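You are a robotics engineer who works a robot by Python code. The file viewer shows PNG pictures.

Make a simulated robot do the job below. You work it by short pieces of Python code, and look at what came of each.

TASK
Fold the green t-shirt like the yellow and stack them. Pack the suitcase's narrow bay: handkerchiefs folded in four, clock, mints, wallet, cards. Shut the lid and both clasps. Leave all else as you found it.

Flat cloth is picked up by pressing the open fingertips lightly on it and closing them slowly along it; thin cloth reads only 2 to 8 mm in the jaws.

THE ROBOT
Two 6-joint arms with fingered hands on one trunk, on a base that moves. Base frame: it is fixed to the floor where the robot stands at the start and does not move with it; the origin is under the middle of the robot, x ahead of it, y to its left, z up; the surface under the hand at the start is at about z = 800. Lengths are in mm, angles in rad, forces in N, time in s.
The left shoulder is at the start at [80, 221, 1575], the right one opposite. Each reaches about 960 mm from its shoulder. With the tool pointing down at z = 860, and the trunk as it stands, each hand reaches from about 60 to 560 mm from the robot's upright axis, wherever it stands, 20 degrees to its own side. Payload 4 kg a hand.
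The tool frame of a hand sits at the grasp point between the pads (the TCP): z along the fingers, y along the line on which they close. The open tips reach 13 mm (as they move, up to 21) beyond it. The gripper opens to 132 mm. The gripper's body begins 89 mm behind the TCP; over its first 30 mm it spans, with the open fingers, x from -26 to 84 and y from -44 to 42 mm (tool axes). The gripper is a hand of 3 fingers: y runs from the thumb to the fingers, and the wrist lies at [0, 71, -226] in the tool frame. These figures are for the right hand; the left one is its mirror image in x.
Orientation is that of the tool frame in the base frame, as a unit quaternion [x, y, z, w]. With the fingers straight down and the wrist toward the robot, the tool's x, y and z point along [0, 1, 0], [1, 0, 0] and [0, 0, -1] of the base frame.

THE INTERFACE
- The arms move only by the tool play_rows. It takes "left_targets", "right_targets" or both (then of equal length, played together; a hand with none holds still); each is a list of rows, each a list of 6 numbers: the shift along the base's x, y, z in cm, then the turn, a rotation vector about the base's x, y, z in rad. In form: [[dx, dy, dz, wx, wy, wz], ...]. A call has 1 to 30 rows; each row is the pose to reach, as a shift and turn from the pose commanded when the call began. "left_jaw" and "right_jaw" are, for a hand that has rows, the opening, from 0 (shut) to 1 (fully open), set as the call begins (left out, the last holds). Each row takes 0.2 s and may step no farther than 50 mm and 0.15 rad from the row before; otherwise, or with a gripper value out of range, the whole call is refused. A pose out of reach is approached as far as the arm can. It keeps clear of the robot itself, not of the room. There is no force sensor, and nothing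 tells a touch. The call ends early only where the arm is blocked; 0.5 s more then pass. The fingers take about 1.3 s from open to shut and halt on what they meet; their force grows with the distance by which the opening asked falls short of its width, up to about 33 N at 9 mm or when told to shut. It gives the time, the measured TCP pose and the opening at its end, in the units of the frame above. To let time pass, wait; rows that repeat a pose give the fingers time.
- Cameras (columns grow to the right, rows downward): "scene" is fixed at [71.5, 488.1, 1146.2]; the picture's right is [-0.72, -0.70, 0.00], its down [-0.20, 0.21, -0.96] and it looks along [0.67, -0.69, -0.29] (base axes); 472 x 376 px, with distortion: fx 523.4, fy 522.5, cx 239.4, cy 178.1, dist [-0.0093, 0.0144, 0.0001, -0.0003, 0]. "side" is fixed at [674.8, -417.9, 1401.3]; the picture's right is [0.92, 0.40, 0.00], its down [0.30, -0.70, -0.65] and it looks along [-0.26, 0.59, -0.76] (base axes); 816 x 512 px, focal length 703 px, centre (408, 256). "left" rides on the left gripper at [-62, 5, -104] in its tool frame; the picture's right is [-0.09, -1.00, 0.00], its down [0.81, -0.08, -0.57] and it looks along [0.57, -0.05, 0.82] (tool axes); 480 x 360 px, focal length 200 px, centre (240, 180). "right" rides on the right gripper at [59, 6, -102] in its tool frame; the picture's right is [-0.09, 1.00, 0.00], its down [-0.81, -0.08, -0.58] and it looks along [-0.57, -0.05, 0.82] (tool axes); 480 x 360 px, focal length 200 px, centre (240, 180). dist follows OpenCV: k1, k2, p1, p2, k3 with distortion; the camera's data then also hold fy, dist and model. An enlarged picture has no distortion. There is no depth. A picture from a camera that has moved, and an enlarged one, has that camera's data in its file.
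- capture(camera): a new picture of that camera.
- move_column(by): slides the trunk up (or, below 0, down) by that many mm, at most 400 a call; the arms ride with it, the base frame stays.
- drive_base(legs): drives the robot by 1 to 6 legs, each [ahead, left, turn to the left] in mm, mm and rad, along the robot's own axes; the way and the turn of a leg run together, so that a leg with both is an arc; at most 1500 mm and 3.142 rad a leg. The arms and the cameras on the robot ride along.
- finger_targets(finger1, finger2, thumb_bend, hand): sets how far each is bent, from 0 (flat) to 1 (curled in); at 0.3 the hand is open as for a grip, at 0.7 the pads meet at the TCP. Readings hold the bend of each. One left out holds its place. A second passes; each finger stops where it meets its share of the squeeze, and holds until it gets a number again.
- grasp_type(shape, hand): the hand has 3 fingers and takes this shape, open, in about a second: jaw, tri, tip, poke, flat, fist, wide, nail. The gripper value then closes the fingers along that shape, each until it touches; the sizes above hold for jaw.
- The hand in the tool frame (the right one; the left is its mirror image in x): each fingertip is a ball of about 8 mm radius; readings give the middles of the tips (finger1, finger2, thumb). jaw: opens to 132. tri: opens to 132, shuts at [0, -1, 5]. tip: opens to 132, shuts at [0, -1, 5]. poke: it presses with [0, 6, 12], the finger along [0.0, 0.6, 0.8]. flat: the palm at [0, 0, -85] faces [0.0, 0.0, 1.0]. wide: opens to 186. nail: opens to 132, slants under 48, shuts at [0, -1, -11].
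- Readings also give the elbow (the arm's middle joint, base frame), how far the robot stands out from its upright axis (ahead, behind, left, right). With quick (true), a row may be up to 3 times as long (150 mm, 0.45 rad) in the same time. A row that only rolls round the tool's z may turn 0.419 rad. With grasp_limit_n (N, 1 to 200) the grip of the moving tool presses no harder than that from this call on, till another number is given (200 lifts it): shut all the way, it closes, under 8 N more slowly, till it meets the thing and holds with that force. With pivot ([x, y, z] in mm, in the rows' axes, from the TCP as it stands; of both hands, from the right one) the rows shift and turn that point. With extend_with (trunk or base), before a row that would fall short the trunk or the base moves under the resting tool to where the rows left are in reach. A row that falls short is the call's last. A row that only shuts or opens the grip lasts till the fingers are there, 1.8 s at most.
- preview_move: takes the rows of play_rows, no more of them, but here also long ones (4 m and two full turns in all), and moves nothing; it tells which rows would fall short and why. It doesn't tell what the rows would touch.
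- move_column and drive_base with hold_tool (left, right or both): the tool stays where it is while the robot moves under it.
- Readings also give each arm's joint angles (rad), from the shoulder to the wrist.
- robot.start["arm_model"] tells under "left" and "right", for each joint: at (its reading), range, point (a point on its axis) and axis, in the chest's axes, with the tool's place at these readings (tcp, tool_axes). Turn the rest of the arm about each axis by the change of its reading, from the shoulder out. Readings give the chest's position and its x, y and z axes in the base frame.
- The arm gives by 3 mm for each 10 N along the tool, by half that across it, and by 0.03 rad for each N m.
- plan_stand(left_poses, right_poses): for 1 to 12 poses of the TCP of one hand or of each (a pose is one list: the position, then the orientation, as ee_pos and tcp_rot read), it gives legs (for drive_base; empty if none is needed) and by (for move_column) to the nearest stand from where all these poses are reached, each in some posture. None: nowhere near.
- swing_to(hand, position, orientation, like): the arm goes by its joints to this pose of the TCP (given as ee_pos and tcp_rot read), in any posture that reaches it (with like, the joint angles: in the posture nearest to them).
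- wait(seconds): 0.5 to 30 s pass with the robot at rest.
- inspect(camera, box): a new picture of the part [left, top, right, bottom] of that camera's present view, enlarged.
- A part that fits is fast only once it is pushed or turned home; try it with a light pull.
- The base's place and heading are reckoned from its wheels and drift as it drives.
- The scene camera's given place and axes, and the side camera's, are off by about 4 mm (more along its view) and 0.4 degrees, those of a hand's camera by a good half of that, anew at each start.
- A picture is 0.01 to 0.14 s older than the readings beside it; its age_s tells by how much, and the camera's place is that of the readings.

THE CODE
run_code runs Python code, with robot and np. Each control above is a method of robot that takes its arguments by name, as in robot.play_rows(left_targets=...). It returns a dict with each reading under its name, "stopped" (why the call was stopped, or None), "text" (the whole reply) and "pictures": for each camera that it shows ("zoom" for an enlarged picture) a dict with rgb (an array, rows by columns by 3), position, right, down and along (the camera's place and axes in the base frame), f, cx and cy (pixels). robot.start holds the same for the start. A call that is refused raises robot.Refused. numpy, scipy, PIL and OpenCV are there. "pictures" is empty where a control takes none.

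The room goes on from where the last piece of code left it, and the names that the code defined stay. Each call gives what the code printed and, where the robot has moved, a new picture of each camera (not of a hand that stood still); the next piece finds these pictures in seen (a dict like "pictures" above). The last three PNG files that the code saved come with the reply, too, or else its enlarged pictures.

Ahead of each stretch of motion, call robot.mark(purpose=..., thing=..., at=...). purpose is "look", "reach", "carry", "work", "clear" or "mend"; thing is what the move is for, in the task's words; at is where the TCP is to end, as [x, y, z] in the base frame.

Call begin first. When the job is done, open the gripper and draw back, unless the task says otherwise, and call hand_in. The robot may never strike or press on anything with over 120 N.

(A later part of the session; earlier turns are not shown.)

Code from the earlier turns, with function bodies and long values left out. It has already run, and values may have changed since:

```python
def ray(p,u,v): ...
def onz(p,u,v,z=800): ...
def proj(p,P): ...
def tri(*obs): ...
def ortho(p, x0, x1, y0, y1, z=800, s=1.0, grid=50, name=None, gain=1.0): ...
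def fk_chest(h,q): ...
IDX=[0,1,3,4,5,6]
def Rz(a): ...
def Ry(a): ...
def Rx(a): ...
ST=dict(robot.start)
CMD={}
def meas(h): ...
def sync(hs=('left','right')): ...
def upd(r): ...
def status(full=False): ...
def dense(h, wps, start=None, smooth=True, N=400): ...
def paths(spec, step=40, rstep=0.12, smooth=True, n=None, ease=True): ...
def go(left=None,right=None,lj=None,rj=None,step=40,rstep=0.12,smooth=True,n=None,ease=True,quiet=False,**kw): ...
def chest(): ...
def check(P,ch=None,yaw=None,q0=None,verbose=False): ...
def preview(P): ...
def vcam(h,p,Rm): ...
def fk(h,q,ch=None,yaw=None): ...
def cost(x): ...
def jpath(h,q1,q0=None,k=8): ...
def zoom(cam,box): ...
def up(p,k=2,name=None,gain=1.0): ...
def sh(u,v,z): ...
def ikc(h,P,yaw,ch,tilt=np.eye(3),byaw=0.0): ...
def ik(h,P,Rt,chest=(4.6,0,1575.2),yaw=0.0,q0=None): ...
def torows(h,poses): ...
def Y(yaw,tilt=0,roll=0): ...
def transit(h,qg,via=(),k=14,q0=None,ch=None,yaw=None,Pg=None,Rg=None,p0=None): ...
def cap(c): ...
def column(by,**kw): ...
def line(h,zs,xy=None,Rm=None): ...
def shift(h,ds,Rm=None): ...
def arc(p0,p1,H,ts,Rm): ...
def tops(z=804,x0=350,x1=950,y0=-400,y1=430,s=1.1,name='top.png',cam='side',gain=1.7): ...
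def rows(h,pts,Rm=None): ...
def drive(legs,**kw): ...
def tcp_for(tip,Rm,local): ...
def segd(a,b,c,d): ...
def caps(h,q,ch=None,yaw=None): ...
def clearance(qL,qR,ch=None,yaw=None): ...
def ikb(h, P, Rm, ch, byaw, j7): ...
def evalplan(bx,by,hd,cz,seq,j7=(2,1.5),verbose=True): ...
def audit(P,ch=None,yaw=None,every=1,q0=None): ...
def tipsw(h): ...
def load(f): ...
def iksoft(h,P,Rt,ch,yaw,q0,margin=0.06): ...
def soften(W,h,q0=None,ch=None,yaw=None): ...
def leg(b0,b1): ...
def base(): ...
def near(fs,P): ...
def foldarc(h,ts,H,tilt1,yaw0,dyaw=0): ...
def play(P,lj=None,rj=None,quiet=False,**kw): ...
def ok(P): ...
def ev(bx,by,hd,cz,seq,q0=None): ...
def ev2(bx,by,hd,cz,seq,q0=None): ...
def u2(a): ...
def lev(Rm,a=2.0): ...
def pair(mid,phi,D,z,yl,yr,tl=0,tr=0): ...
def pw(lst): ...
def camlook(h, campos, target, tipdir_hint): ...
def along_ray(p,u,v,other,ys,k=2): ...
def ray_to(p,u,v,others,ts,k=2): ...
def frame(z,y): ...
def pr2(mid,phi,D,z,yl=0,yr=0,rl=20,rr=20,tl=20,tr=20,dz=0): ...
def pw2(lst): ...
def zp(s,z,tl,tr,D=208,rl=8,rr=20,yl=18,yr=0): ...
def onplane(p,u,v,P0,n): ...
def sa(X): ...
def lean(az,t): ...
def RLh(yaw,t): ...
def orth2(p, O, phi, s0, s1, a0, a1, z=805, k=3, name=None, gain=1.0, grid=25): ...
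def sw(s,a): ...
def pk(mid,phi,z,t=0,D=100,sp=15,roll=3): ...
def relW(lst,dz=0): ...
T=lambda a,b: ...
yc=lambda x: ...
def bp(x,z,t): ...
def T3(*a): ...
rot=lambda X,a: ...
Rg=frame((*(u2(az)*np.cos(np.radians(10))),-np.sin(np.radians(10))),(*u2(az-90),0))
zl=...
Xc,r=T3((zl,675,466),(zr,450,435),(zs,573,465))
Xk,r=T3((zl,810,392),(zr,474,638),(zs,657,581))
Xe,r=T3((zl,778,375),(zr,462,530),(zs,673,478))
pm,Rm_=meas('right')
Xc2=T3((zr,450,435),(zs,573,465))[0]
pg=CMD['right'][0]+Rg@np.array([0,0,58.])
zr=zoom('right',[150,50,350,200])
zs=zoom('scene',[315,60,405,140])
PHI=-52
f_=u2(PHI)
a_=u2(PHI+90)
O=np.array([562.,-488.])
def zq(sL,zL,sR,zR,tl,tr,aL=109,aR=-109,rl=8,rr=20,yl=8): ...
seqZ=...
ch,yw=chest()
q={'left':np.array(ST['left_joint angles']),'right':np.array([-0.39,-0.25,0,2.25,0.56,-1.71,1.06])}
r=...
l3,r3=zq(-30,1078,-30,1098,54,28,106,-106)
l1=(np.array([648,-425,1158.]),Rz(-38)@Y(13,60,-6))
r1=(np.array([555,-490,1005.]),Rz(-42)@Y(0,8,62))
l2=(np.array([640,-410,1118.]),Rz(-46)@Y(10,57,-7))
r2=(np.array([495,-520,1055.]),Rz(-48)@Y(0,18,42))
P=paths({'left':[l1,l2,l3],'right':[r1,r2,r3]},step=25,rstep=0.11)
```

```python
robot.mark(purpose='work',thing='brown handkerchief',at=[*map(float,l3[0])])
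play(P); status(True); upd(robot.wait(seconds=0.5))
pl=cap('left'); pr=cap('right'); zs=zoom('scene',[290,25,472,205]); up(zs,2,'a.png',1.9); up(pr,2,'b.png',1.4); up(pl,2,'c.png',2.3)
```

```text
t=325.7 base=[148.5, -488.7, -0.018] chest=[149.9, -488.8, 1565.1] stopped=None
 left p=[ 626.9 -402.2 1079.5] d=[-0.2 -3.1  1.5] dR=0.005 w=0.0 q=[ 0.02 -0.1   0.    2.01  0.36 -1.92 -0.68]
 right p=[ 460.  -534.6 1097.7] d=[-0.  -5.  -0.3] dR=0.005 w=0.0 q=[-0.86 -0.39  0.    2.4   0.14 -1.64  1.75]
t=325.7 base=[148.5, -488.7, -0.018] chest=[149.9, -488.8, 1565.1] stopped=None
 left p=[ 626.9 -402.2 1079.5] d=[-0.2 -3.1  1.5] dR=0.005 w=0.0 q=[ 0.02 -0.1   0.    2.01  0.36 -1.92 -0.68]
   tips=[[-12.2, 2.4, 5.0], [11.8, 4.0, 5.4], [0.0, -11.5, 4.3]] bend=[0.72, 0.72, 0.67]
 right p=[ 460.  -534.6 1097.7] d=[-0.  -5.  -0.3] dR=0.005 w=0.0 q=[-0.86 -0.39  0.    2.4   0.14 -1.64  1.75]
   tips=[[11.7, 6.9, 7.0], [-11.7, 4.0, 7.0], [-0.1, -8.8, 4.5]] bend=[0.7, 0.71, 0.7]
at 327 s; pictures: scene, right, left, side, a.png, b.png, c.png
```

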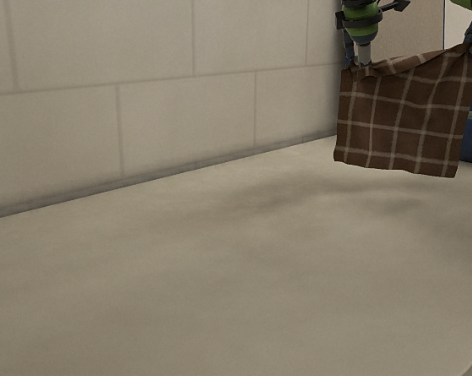

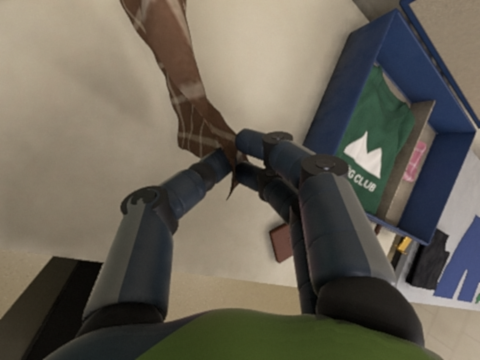

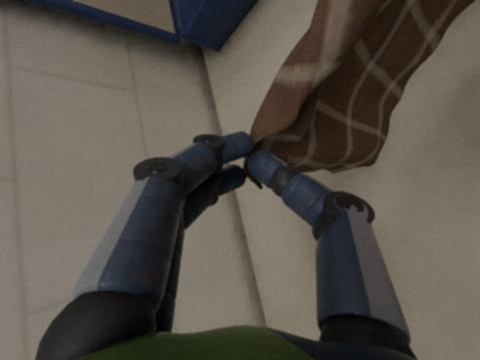

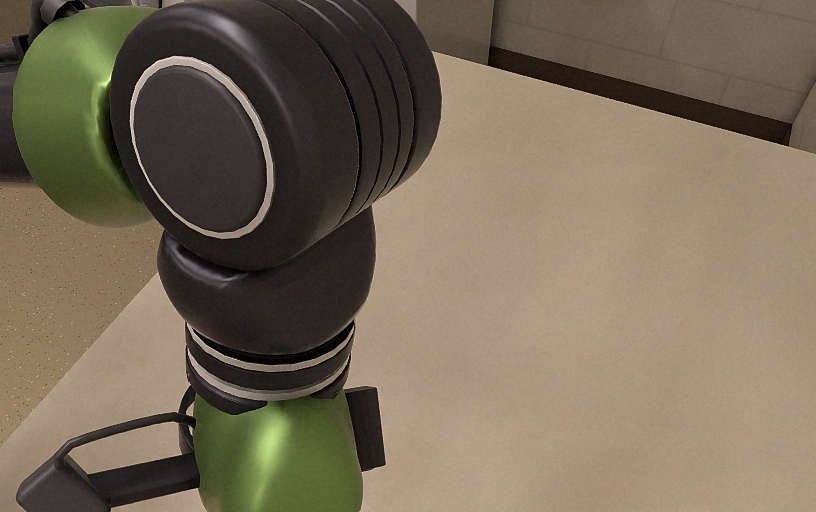

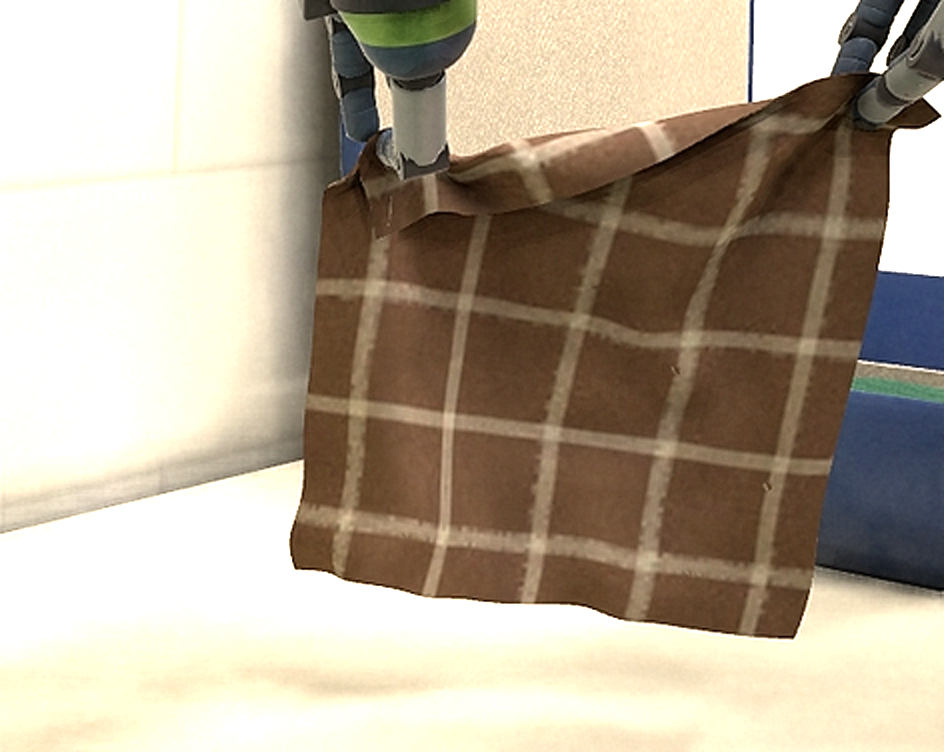

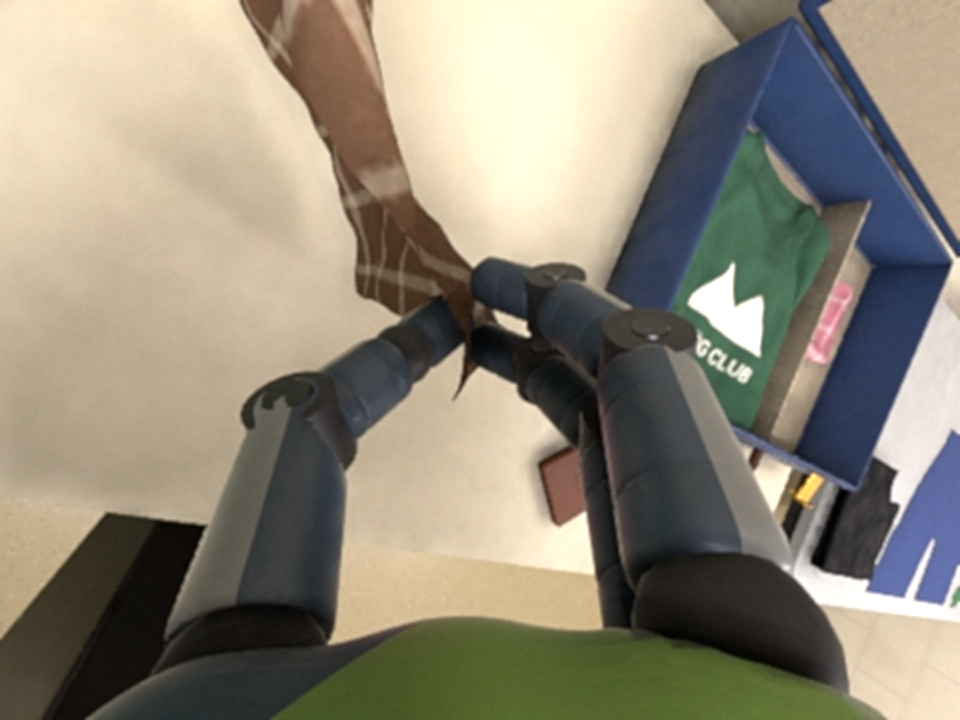

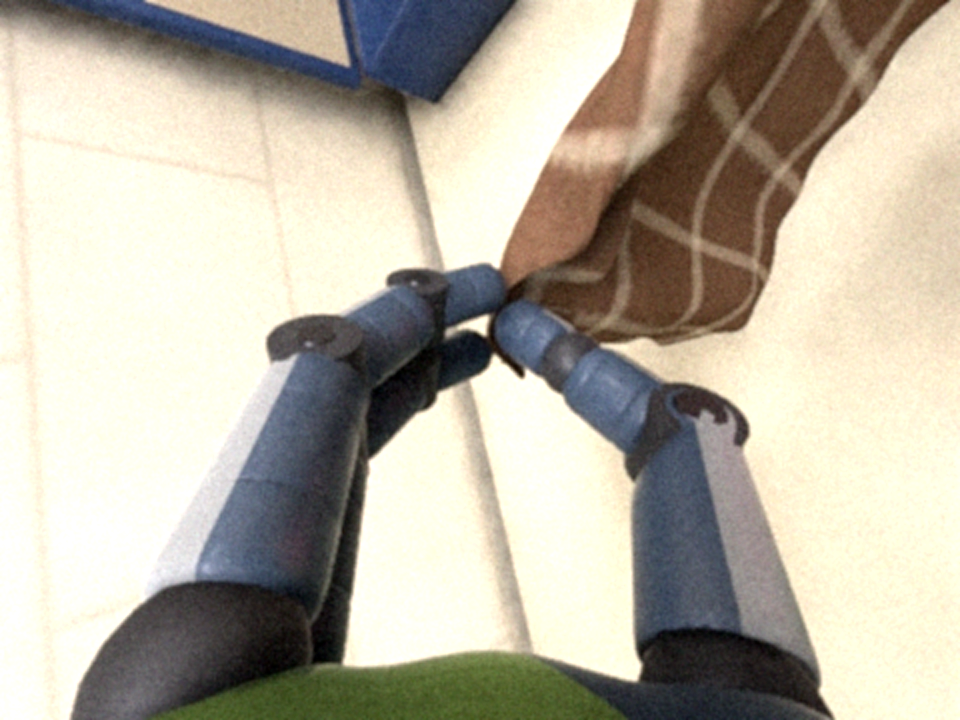

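```python
pL_,_=meas('left'); pR_,_=meas('right'); mid=(pL_+pR_)/2; n3=np.array([*f_,0])
for uv in [(297,568),(430,596),(580,606),(700,628),(795,638),(347,522),(443,537),(538,548),(648,563),(760,579),(372,292),(808,348),(833,229),(848,125),(378,237),(330,185),(890,130)]:
    print(uv,sa(onplane(zs,uv[0]/2,uv[1]/2,mid+2*n3,n3)))
print('hands',sa(pL_),sa(pR_),[sa(t) for t in tipsw('left')],[sa(t) for t in tipsw('right')])
print(sa(T3((zs,795,638),(pr,358,293))[0]),sa(T3((zs,297,568),(pl,655,343))[0]))
```

```text
(297, 568) [-25. 133. 869.]
(430, 596) [-25.  68. 857.]
(580, 606) [-25.  -3. 854.]
(700, 628) [-25. -60. 845.]
(795, 638) [ -25. -105.  841.]
(347, 522) [-25. 110. 893.]
(443, 537) [-25.  64. 887.]
(538, 548) [-25.  19. 882.]
(648, 563) [-25. -33. 876.]
(760, 579) [-25. -86. 870.]
(372, 292) [ -25.  105. 1004.]
(808, 348) [-25. -95. 981.]
(833, 229) [ -25.  -99. 1036.]
(848, 125) [ -25. -100. 1082.]
(378, 237) [ -25.  104. 1030.]
(330, 185) [ -25.  128. 1053.]
(890, 130) [ -25. -119. 1080.]
hands [ -28.  104. 1080.] [ -26. -109. 1098.] [array([ -21.,   92., 1081.]), array([ -22.,  116., 1076.]), array([ -31.,  101., 1068.])] [array([ -17.,  -97., 1099.]), array([ -19., -118., 1090.]), array([ -32., -106., 1090.])]
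[ -24. -105.  841.] [  2. 135. 864.]
at 327 s; pictures: none, as the robot has not moved
```

```python
column(-30)
L=[zq(-14,1022,-14,1058,52,26,106,-106),zq(48,983,48,1021,48,22,106,-106),zq(125,918,125,957,42,20,106,-106),zq(178,866,178,904,38,20,106,-106)]
P=paths({'left':[l[0] for l in L],'right':[l[1] for l in L]},step=22,rstep=0.1)
print([round(np.linalg.norm(a[0]-b[0])) for a,b in zip(P['left'],P['right'])]); q=audit(P,every=5); print(q)
if ok(P):
    robot.mark(purpose='work',thing='brown handkerchief',at=[*map(float,L[-1][0][0])])
    play(P); status(True)
    pl=cap('left'); pr=cap('right'); zs=zoom('scene',[270,110,420,215]); up(zs,2,'a.png',1.9); up(pr,2,'b.png',1.4); up(pl,2,'c.png',2.3)
```

```text
t=327.9 base=[148.5, -488.7, -0.018] chest=[150.2, -488.6, 1535.9] stopped=None
 left p=[ 627.5 -402.1 1050. ] d=[ 0.4 -3.   1.2] dR=0.006 w=0.0 q=[ 0.02 -0.1   0.    2.01  0.36 -1.92 -0.68]
 right p=[ 460.4 -533.7 1067.7] d=[ 0.4 -4.1 -1.1] dR=0.007 w=0.0 q=[-0.86 -0.39  0.    2.4   0.14 -1.64  1.75]
[214, 215, 216, 216, 215, 215, 215, 216, 216, 216, 216, 215, 215, 215]
0  l [ 631. -404. 1037.] z[ 0.4 -0.7 -0.6] e0 dq0.05 low1020 | r [ 463. -534. 1065.] z[ 0.5 -0.2 -0.8] e0 dq0.04 low1072 | (99, 'cam-cam')
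5  l [ 682. -470.  974.] z[ 0.4 -0.6 -0.7] e0 dq0.08 low964 | r [ 515. -600. 1013.] z[ 0.5 -0.1 -0.9] e0 dq0.09 low1024 | (104, 'cam-cam')
10  l [ 732. -533.  904.] z[ 0.3 -0.6 -0.7] e0 dq0.13 low900 | r [ 565. -664.  942.] z[ 0.5 -0.1 -0.9] e0 dq0.06 low956 | (102, 'cam-cam')
13  l [ 755. -563.  866.] z[ 0.3 -0.6 -0.8] e0 dq0.14 low865 | r [ 588. -694.  904.] z[ 0.5 -0.1 -0.9] e0 dq0.04 low917 | (100, 'cam-cam')
{'left': array([-0.36,  0.59,  0.  ,  0.59,  0.19, -1.33, -0.48]), 'right': array([ 0.06, -0.22,  0.  ,  1.8 ,  0.49, -1.57,  0.77])}
t=332.0 base=[148.5, -488.7, -0.018] chest=[151.3, -489.5, 1535.8] stopped=None
 left p=[ 755.  -566.5  866.5] d=[-0.1 -3.5  0.5] dR=0.002 w=0.0 q=[-0.37  0.57  0.    0.64  0.19 -1.36 -0.46]
 right p=[ 587.3 -698.3  903.1] d=[-0.8 -4.8 -0.9] dR=0.006 w=0.0 q=[ 0.08 -0.23  0.    1.81  0.49 -1.58  0.75]
t=332.0 base=[148.5, -488.7, -0.018] chest=[151.3, -489.5, 1535.8] stopped=None
 left p=[ 755.  -566.5  866.5] d=[-0.1 -3.5  0.5] dR=0.002 w=0.0 q=[-0.37  0.57  0.    0.64  0.19 -1.36 -0.46]
   tips=[[-12.2, 2.4, 5.0], [11.8, 4.0, 5.4], [0.0, -11.5, 4.3]] bend=[0.72, 0.72, 0.67]
 right p=[ 587.3 -698.3  903.1] d=[-0.8 -4.8 -0.9] dR=0.006 w=0.0 q=[ 0.08 -0.23  0.    1.81  0.49 -1.58  0.75]
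   tips=[[11.7, 6.9, 7.0], [-11.7, 4.0, 7.0], [-0.1, -8.8, 4.5]] bend=[0.7, 0.71, 0.7]
at 333 s; pictures: scene, right, left, side, a.png, b.png, c.png
```

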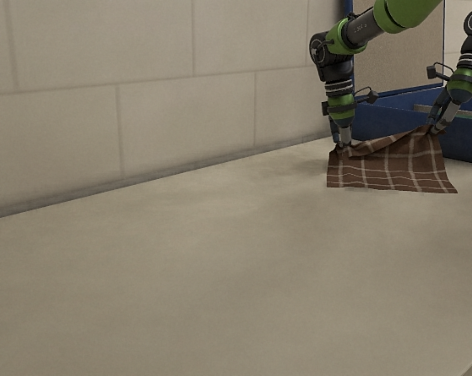

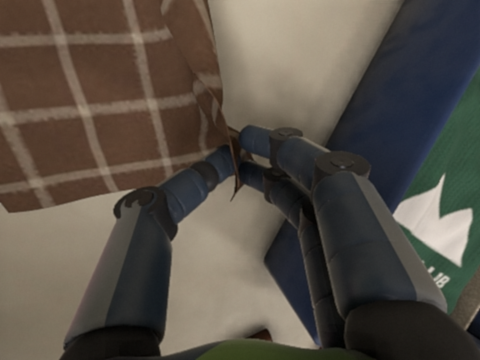

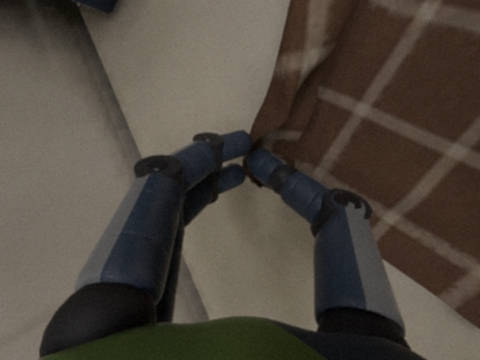

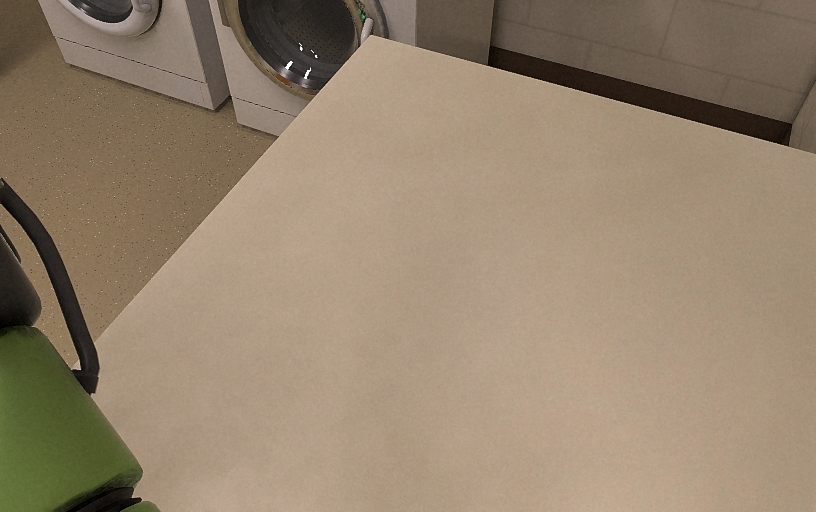

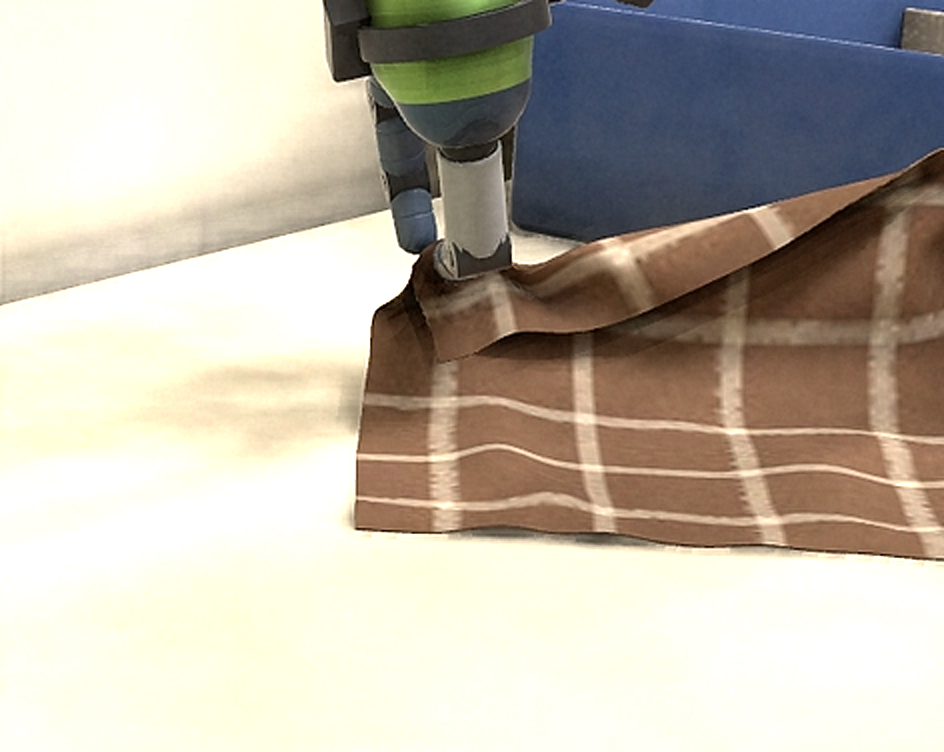

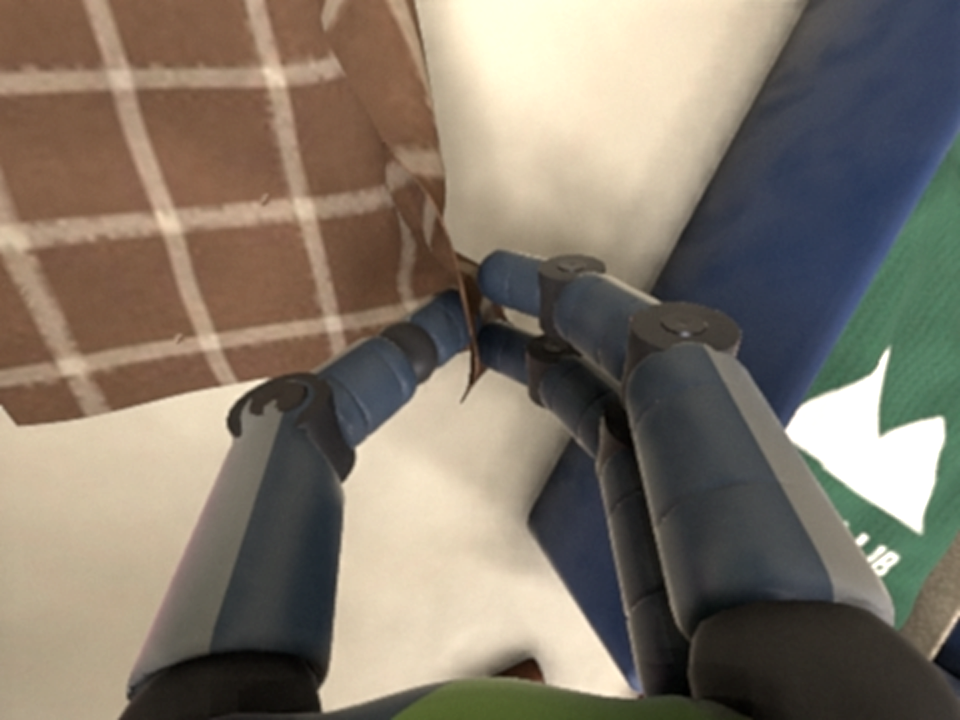

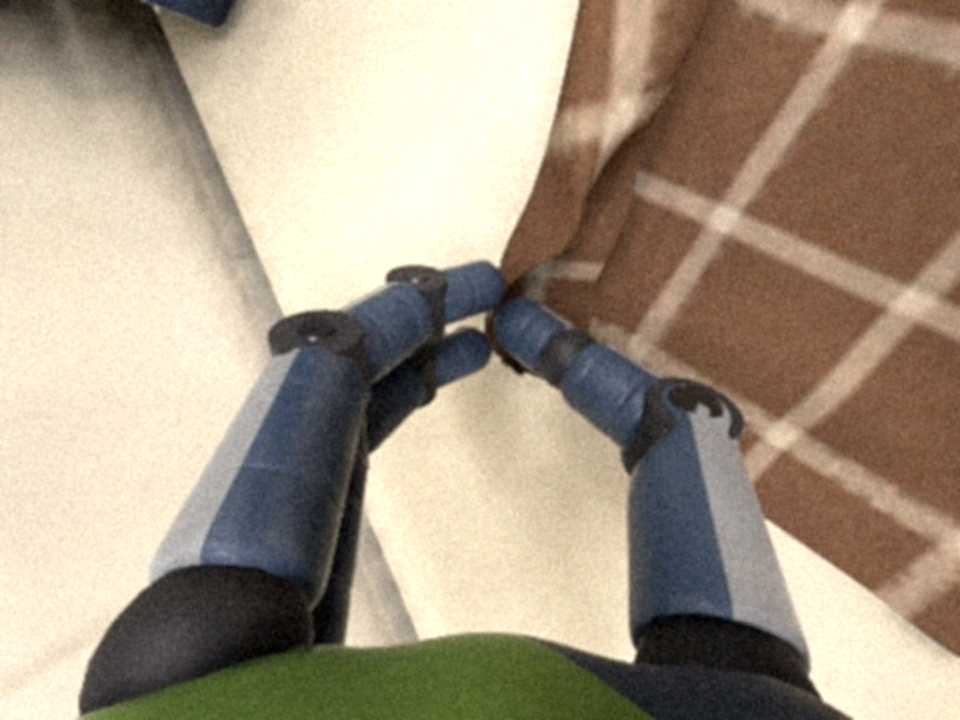

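```python
print('R corner',sa(onz(pr,17/2,425/2,802)),[sa(onz(pr,u/2,v/2,802)) for u,v in [(72,365),(205,342),(332,325),(12,238),(168,222),(305,208),(120,80),(273,76),(95,413)]])
print('L',[sa(onz(pl,u/2,v/2,802)) for u,v in [(957,545),(783,436),(635,348),(912,303),(724,219),(852,22),(958,660),(770,522)]])
ps=cap('scene'); print('scene',[sa(onz(zs,u/2,v/2,802)) for u,v in [(356,528),(445,503),(600,515),(765,522)]],sa(onz(ps,457.5,193,802)))
X,r=T3((zs,438,362),(pl,522,373)); print('flap tip',sa(X),r,'tips',[sa(t) for t in tipsw('left')])
```

```text
R corner [  -0. -121.  802.] [array([  27., -102.,  802.]), array([  78., -105.,  802.]), array([ 134., -111.,  802.]), array([ 29., -49., 802.]), array([ 82., -52., 802.]), array([138., -56., 802.]), array([ 85.,   1., 802.]), array([141.,  -3., 802.]), array([  27., -124.,  802.])]
L [array([ 37., 113., 802.]), array([ 88., 108., 802.]), array([145., 106., 802.]), array([ 86.,  56., 802.]), array([141.,  52., 802.]), array([138.,  -2., 802.]), array([ 14., 145., 802.]), array([ 73., 139., 802.])]
scene [array([ 10., 145., 802.]), array([ 42., 113., 802.]), array([ 34.,  61., 802.]), array([ 32.,   5., 802.])] [  -4. -122.  802.]
flap tip [171. 117. 826.] [12.0, 12.0] tips [array([187.,  92., 867.]), array([186., 115., 862.]), array([174., 101., 856.])]
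at 336 s; pictures: none, as the robot has not moved
```

```python
column(-36,hold_tool='both')
# commands are corrected for the 4 mm by which both hands stand off to the right
def zq2(*a,**k):
    l,r=zq(*a,**k); return (l[0]+[0,3.3,0],l[1]),(r[0]+[0,4.2,0],r[1])
L=[zq2(150,868,140,905,34,18,108,-105,8,18),zq2(118,862,95,892,26,15,113,-101,7,15),zq2(92,852,58,864,18,13,116,-98,6,11),zq2(76,843,35,838,12,12,118,-97,5,8),zq2(70,838,27,826,9,12,119,-96,4,6)]
P=paths({'left':[l[0] for l in L],'right':[l[1] for l in L]},step=20,rstep=0.1)
print([round(np.linalg.norm(a[0]-b[0])) for a,b in zip(P['left'],P['right'])]); q=audit(P,every=4); print(q)
if ok(P):
    robot.mark(purpose='work',thing='brown handkerchief',at=[*map(float,L[-1][0][0])])
    play(P); status(True)
    pl=cap('left'); pr=cap('right'); zs=zoom('scene',[300,135,400,210]); up(zs,2,'a.png',1.9); up(pr,2,'b.png',1.5); up(pl,2,'c.png',2.4)
```

```text
t=339.8 base=[148.5, -488.7, -0.018] chest=[151.5, -489.6, 1499.9] stopped=None
 left p=[ 755.2 -566.8  867.2] d=[ 0.1 -3.8  1.2] dR=0.004 w=0.0 q=[-0.37  0.5   0.    0.88  0.18 -1.52 -0.43]
 right p=[ 587.5 -698.3  903.2] d=[-0.6 -4.8 -0.8] dR=0.005 w=0.0 q=[ 0.08 -0.24  0.    1.92  0.49 -1.67  0.8 ]
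[215, 216, 216, 217, 217, 217, 216, 217, 218, 219, 219]
0  l [ 751. -556.  867.] z[ 0.3 -0.5 -0.8] e0 dq0.02 low867 | r [ 582. -684.  905.] z[ 0.5 -0.1 -0.9] e0 dq0.05 low918 | (98, 'cam-cam')
4  l [ 725. -511.  863.] z[ 0.2 -0.4 -0.9] e0 dq0.04 low873 | r [ 543. -624.  894.] z[ 0.4 -0.1 -0.9] e0 dq0.05 low912 | (86, 'cam-cam')
8  l [ 705. -477.  847.] z[ 0.1 -0.2 -1. ] e0 dq0.05 low868 | r [ 512. -578.  848.] z[ 0.3 -0.1 -1. ] e0 dq0.05 low870 | (74, 'cam-cam')
10  l [ 699. -467.  838.] z[ 0.  -0.2 -1. ] e0 dq0.05 low863 | r [ 503. -564.  826.] z[ 0.2 -0.1 -1. ] e0 dq0.03 low848 | (73, 'cam-cam')
{'left': array([-0.37,  0.56,  0.  ,  0.72, -0.13, -1.83, -0.41]), 'right': array([-0.42, -0.21,  0.  ,  1.7 ,  0.5 , -1.53,  1.25])}
t=343.3 base=[148.5, -488.7, -0.018] chest=[151.3, -489.3, 1499.9] stopped=None
 left p=[ 698.8 -469.9  838.5] d=[-0.1 -3.3  0.5] dR=0.005 w=0.0 q=[-0.38  0.55  0.    0.75 -0.13 -1.84 -0.4 ]
 right p=[ 503.  -569.3  825.4] d=[ 0.  -5.1 -0.6] dR=0.006 w=0.0 q=[-0.41 -0.22  0.    1.71  0.49 -1.54  1.23]
t=343.3 base=[148.5, -488.7, -0.018] chest=[151.3, -489.3, 1499.9] stopped=None
 left p=[ 698.8 -469.9  838.5] d=[-0.1 -3.3  0.5] dR=0.005 w=0.0 q=[-0.38  0.55  0.    0.75 -0.13 -1.84 -0.4 ]
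   tips=[[-12.3, 2.1, 5.3], [11.8, 4.0, 5.4], [0.0, -11.5, 4.3]] bend=[0.72, 0.72, 0.67]
 right p=[ 503.  -569.3  825.4] d=[ 0.  -5.1 -0.6] dR=0.006 w=0.0 q=[-0.41 -0.22  0.    1.71  0.49 -1.54  1.23]
   tips=[[11.8, 4.9, 6.4], [-11.9, 3.2, 5.2], [0.1, -6.4, 5.1]] bend=[0.71, 0.72, 0.7]
at 344 s; pictures: scene, right, left, side, a.png, b.png, c.png
```

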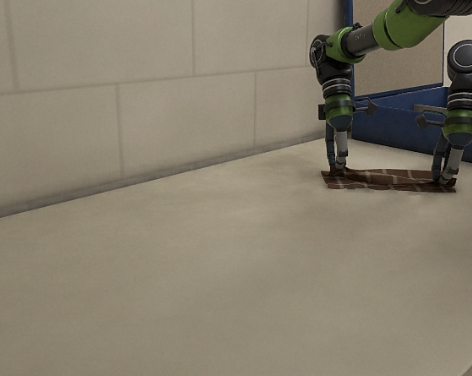

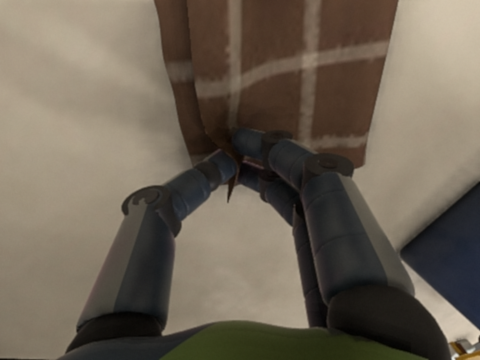

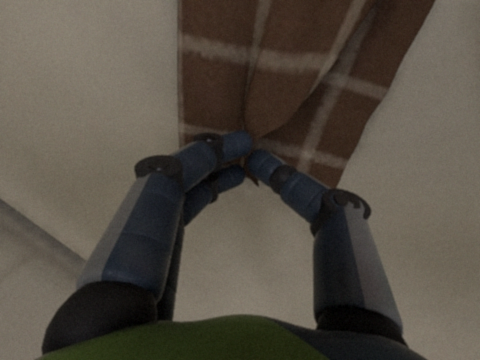

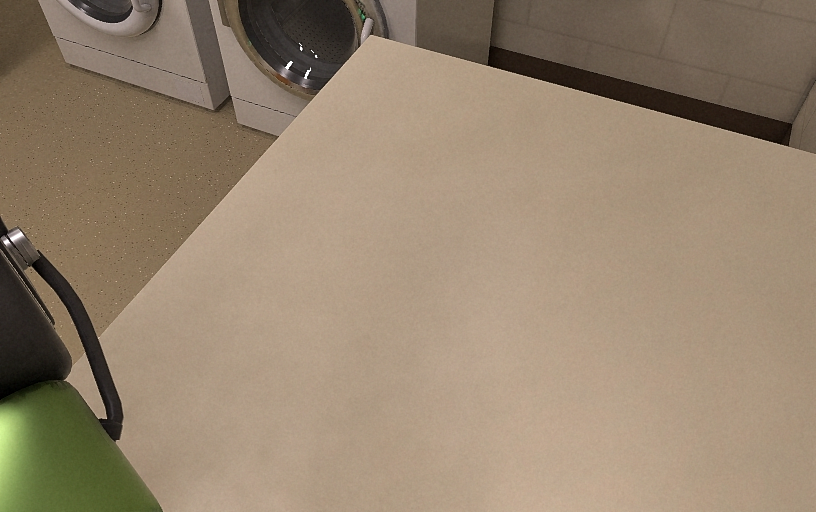

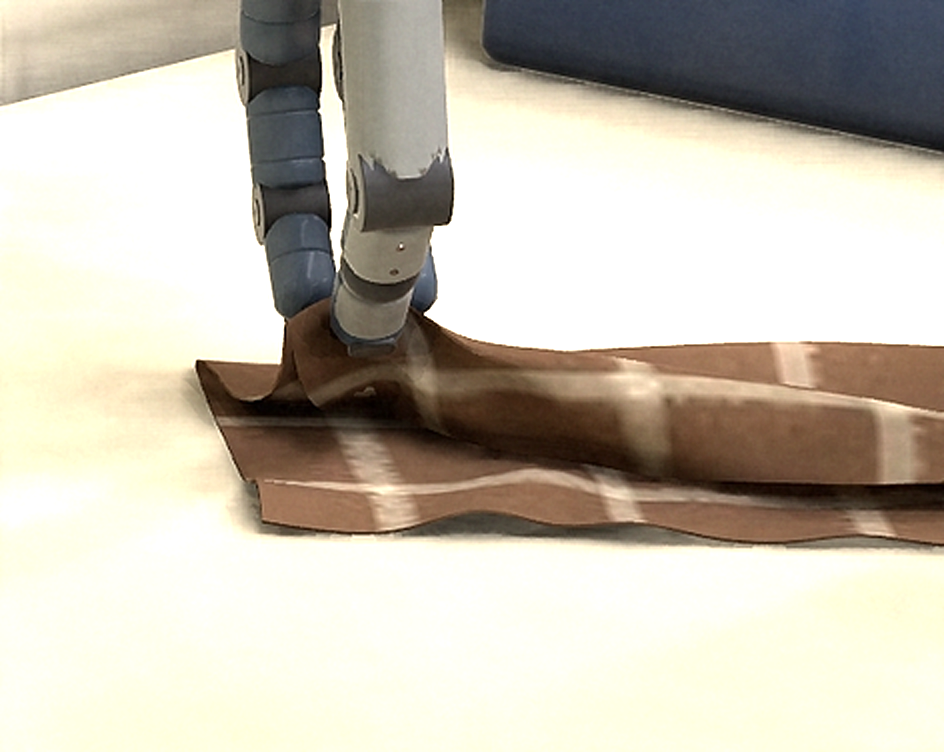

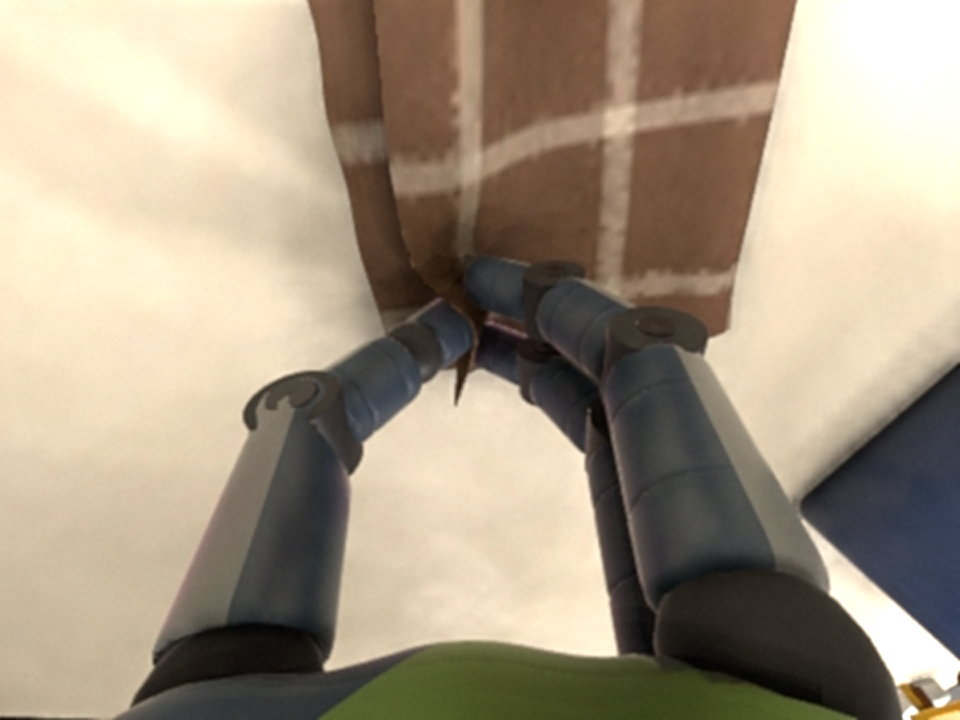

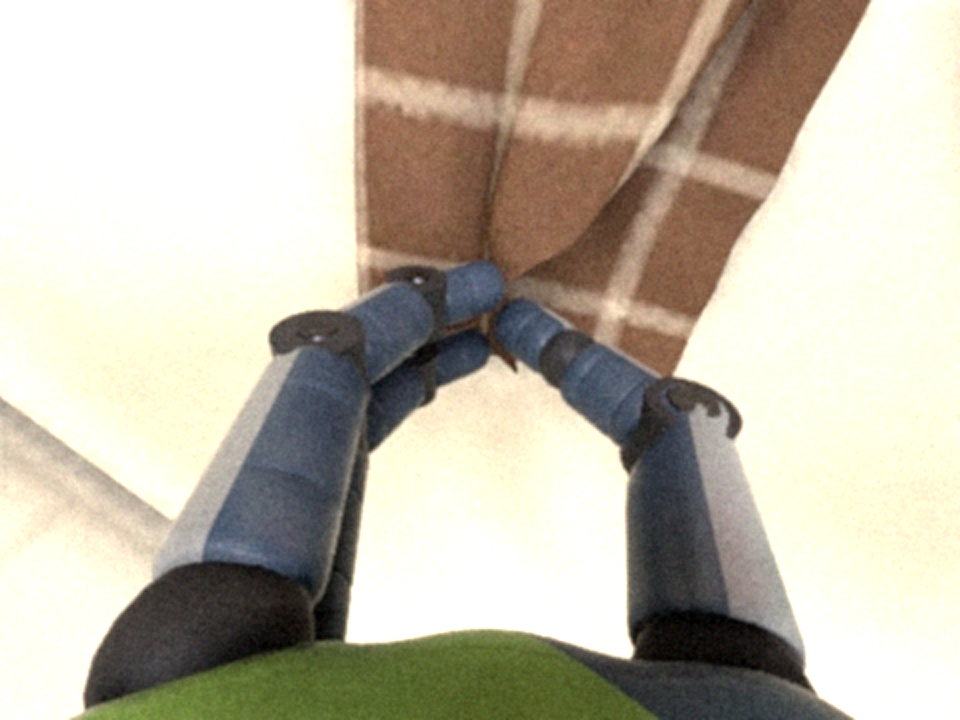

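```python
print('L fold',[sa(onz(pl,u/2,v/2,806)) for u,v in [(357,5),(357,280)]],'edge',[sa(onz(pl,u/2,v/2,802)) for u,v in [(868,2),(778,185),(675,372)]])
print('R fold',[sa(onz(pr,u/2,v/2,806)) for u,v in [(795,2),(775,95),(728,332)]],'edge',[sa(onz(pr,u/2,v/2,802)) for u,v in [(308,2),(335,145),(383,320)]],'top stripe2',[sa(onz(pr,u/2,v/2,806)) for u,v in [(620,120),(610,285)]],'lower stripe',sa(onz(pl,615/2,305/2,802)))
zl=zoom('left',[200,110,330,215]); up(zl,2,'a.png',2.6); zs2=zoom('scene',[300,140,379,203]); up(zs2,2,'b.png',2.6)
for uv in [(320,405),(297,350),(430,427)]:
    print(uv); ray_to(zs,*uv,[zl],range(1150,1230,15))
```

```text
L fold [array([127.,  46., 806.]), array([120., 128., 806.])] edge [array([ -5.,  16., 802.]), array([ -9.,  60., 802.]), array([-11., 131., 802.])]
R fold [array([132., -24., 806.]), array([132., -47., 806.]), array([ 133., -128.,  806.])] edge [array([  0., -15., 802.]), array([ -2., -45., 802.]), array([ -1., -98., 802.])] top stripe2 [array([ 80., -48., 806.]), array([ 80., -99., 806.])] lower stripe [ 22. 111. 802.]
(320, 405)
1150 [ 682. -431.  822.] [array([671., 501.])]
1165 [ 690. -443.  818.] [array([541., 436.])]
1180 [ 698. -455.  813.] [array([416., 374.])]
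1195 [ 706. -467.  809.] [array([296., 314.])]
1210 [ 714. -479.  805.] [array([181., 256.])]
1225 [ 722. -491.  801.] [array([ 71., 201.])]
(297, 350)
1150 [ 689. -431.  834.] [array([624., 597.])]
1165 [ 697. -443.  830.] [array([487., 528.])]
1180 [ 705. -455.  825.] [array([356., 461.])]
1195 [ 713. -467.  821.] [array([230., 398.])]
1210 [ 721. -479.  817.] [array([110., 336.])]
1225 [ 729. -490.  813.] [array([ -6., 278.])]
(430, 427)
1150 [ 660. -444.  818.] [array([793., 282.])]
1165 [ 668. -456.  814.] [array([653., 214.])]
1180 [ 676. -468.  810.] [array([519., 149.])]
1195 [ 683. -480.  805.] [array([390.,  87.])]
1210 [ 691. -492.  801.] [array([266.,  27.])]
1225 [ 699. -504.  797.] [array([148., -30.])]
at 344 s; pictures: a.png, b.png
```

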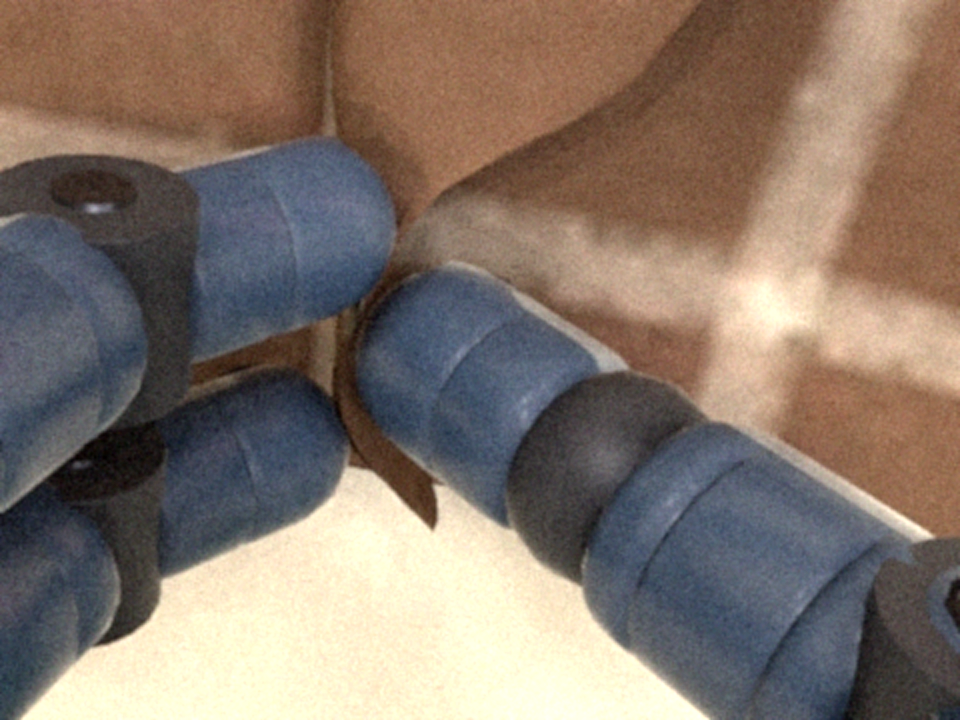

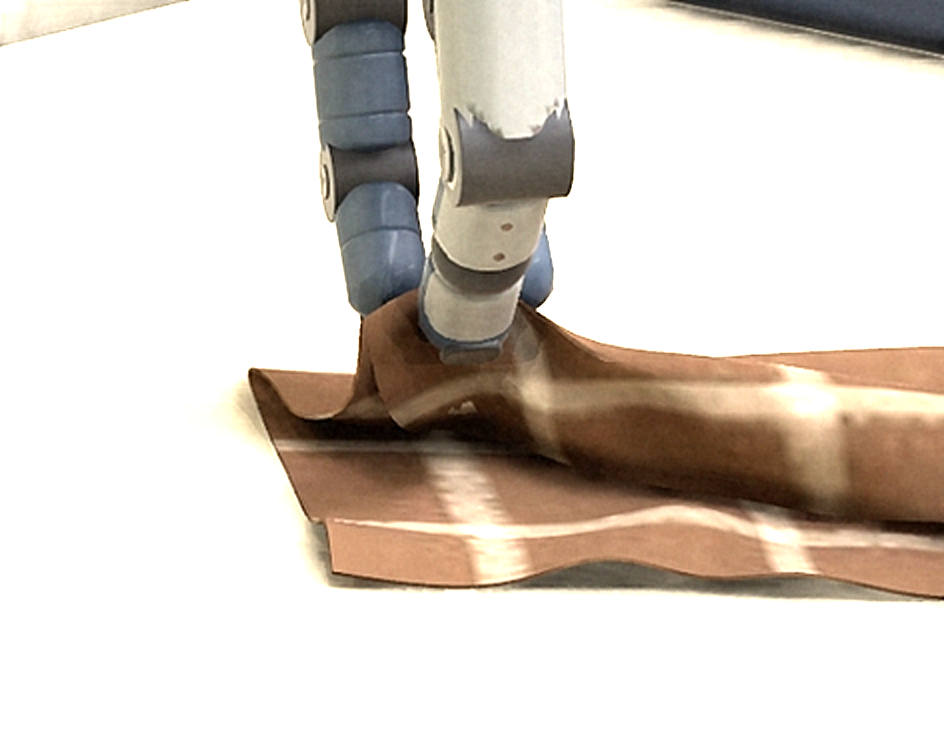

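```python
status(True)
pl=cap('left'); pr=cap('right'); psc=cap('scene')
up(pl,2,'a.png',2.2); up(pr,2,'b.png',1.3); up(psc,2,'c.png',1.0)
```

```text
t=343.3 base=[148.5, -488.7, -0.018] chest=[151.3, -489.3, 1499.9] stopped=None
 left p=[ 698.8 -469.9  838.5] d=[-0.1 -3.3  0.5] dR=0.005 w=0.0 q=[-0.38  0.55  0.    0.75 -0.13 -1.84 -0.4 ]
   tips=[[-12.3, 2.1, 5.3], [11.8, 4.0, 5.4], [0.0, -11.5, 4.3]] bend=[0.72, 0.72, 0.67]
 right p=[ 503.  -569.3  825.4] d=[ 0.  -5.1 -0.6] dR=0.006 w=0.0 q=[-0.41 -0.22  0.    1.71  0.49 -1.54  1.23]
   tips=[[11.8, 4.9, 6.4], [-11.9, 3.2, 5.2], [0.1, -6.4, 5.1]] bend=[0.71, 0.72, 0.7]
at 344 s; pictures: a.png, b.png, c.png
```

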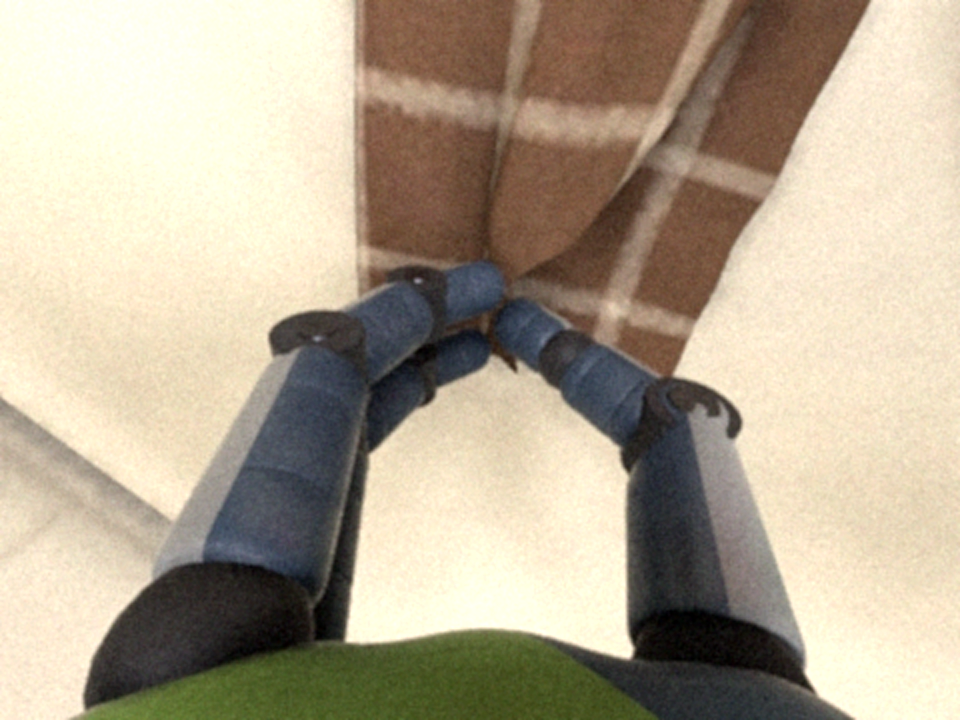

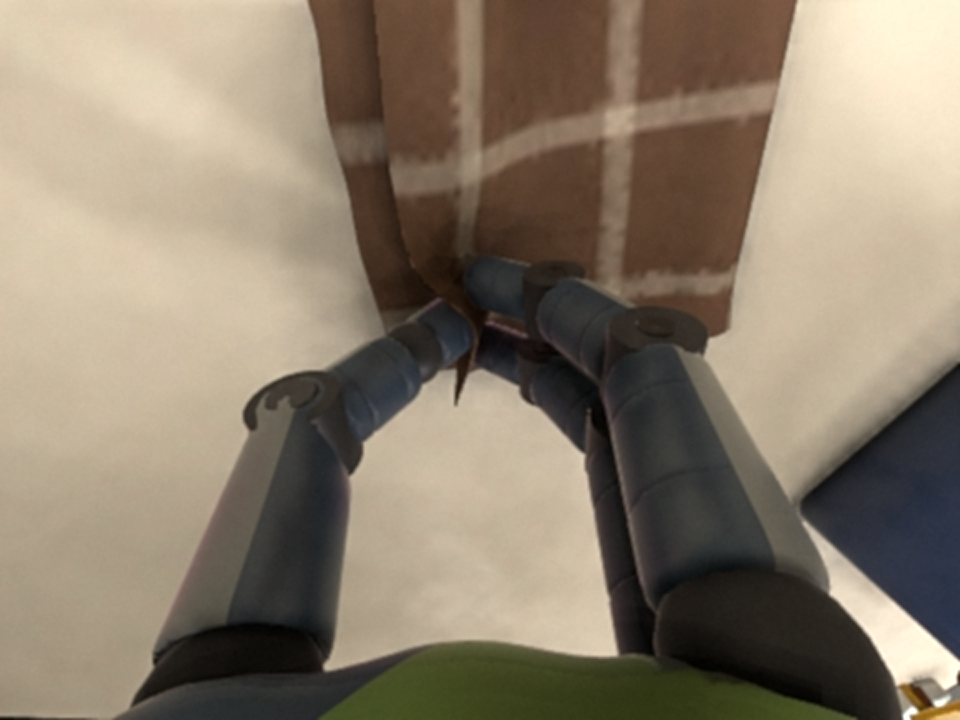

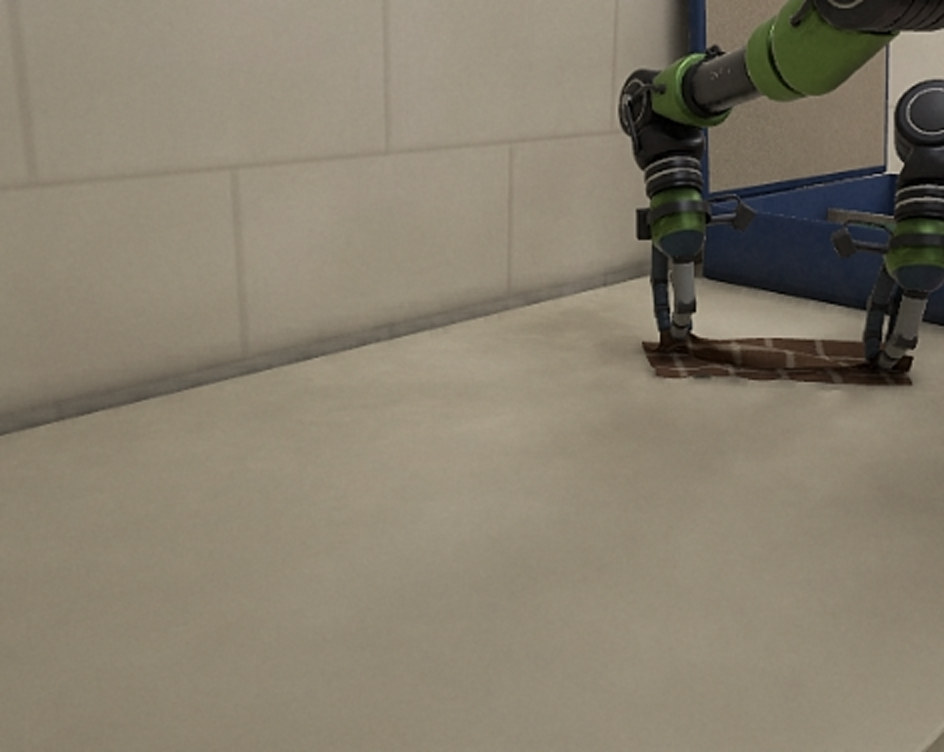

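```python
z1=zoom('scene',[305,140,385,204]); up(z1,2,'a.png',1.5)
z2=zoom('scene',[392,140,472,204]); up(z2,2,'b.png',1.5)
print(z1['rgb'].shape)
```

```text
(376, 472, 3)
at 344 s; pictures: a.png, b.png
```

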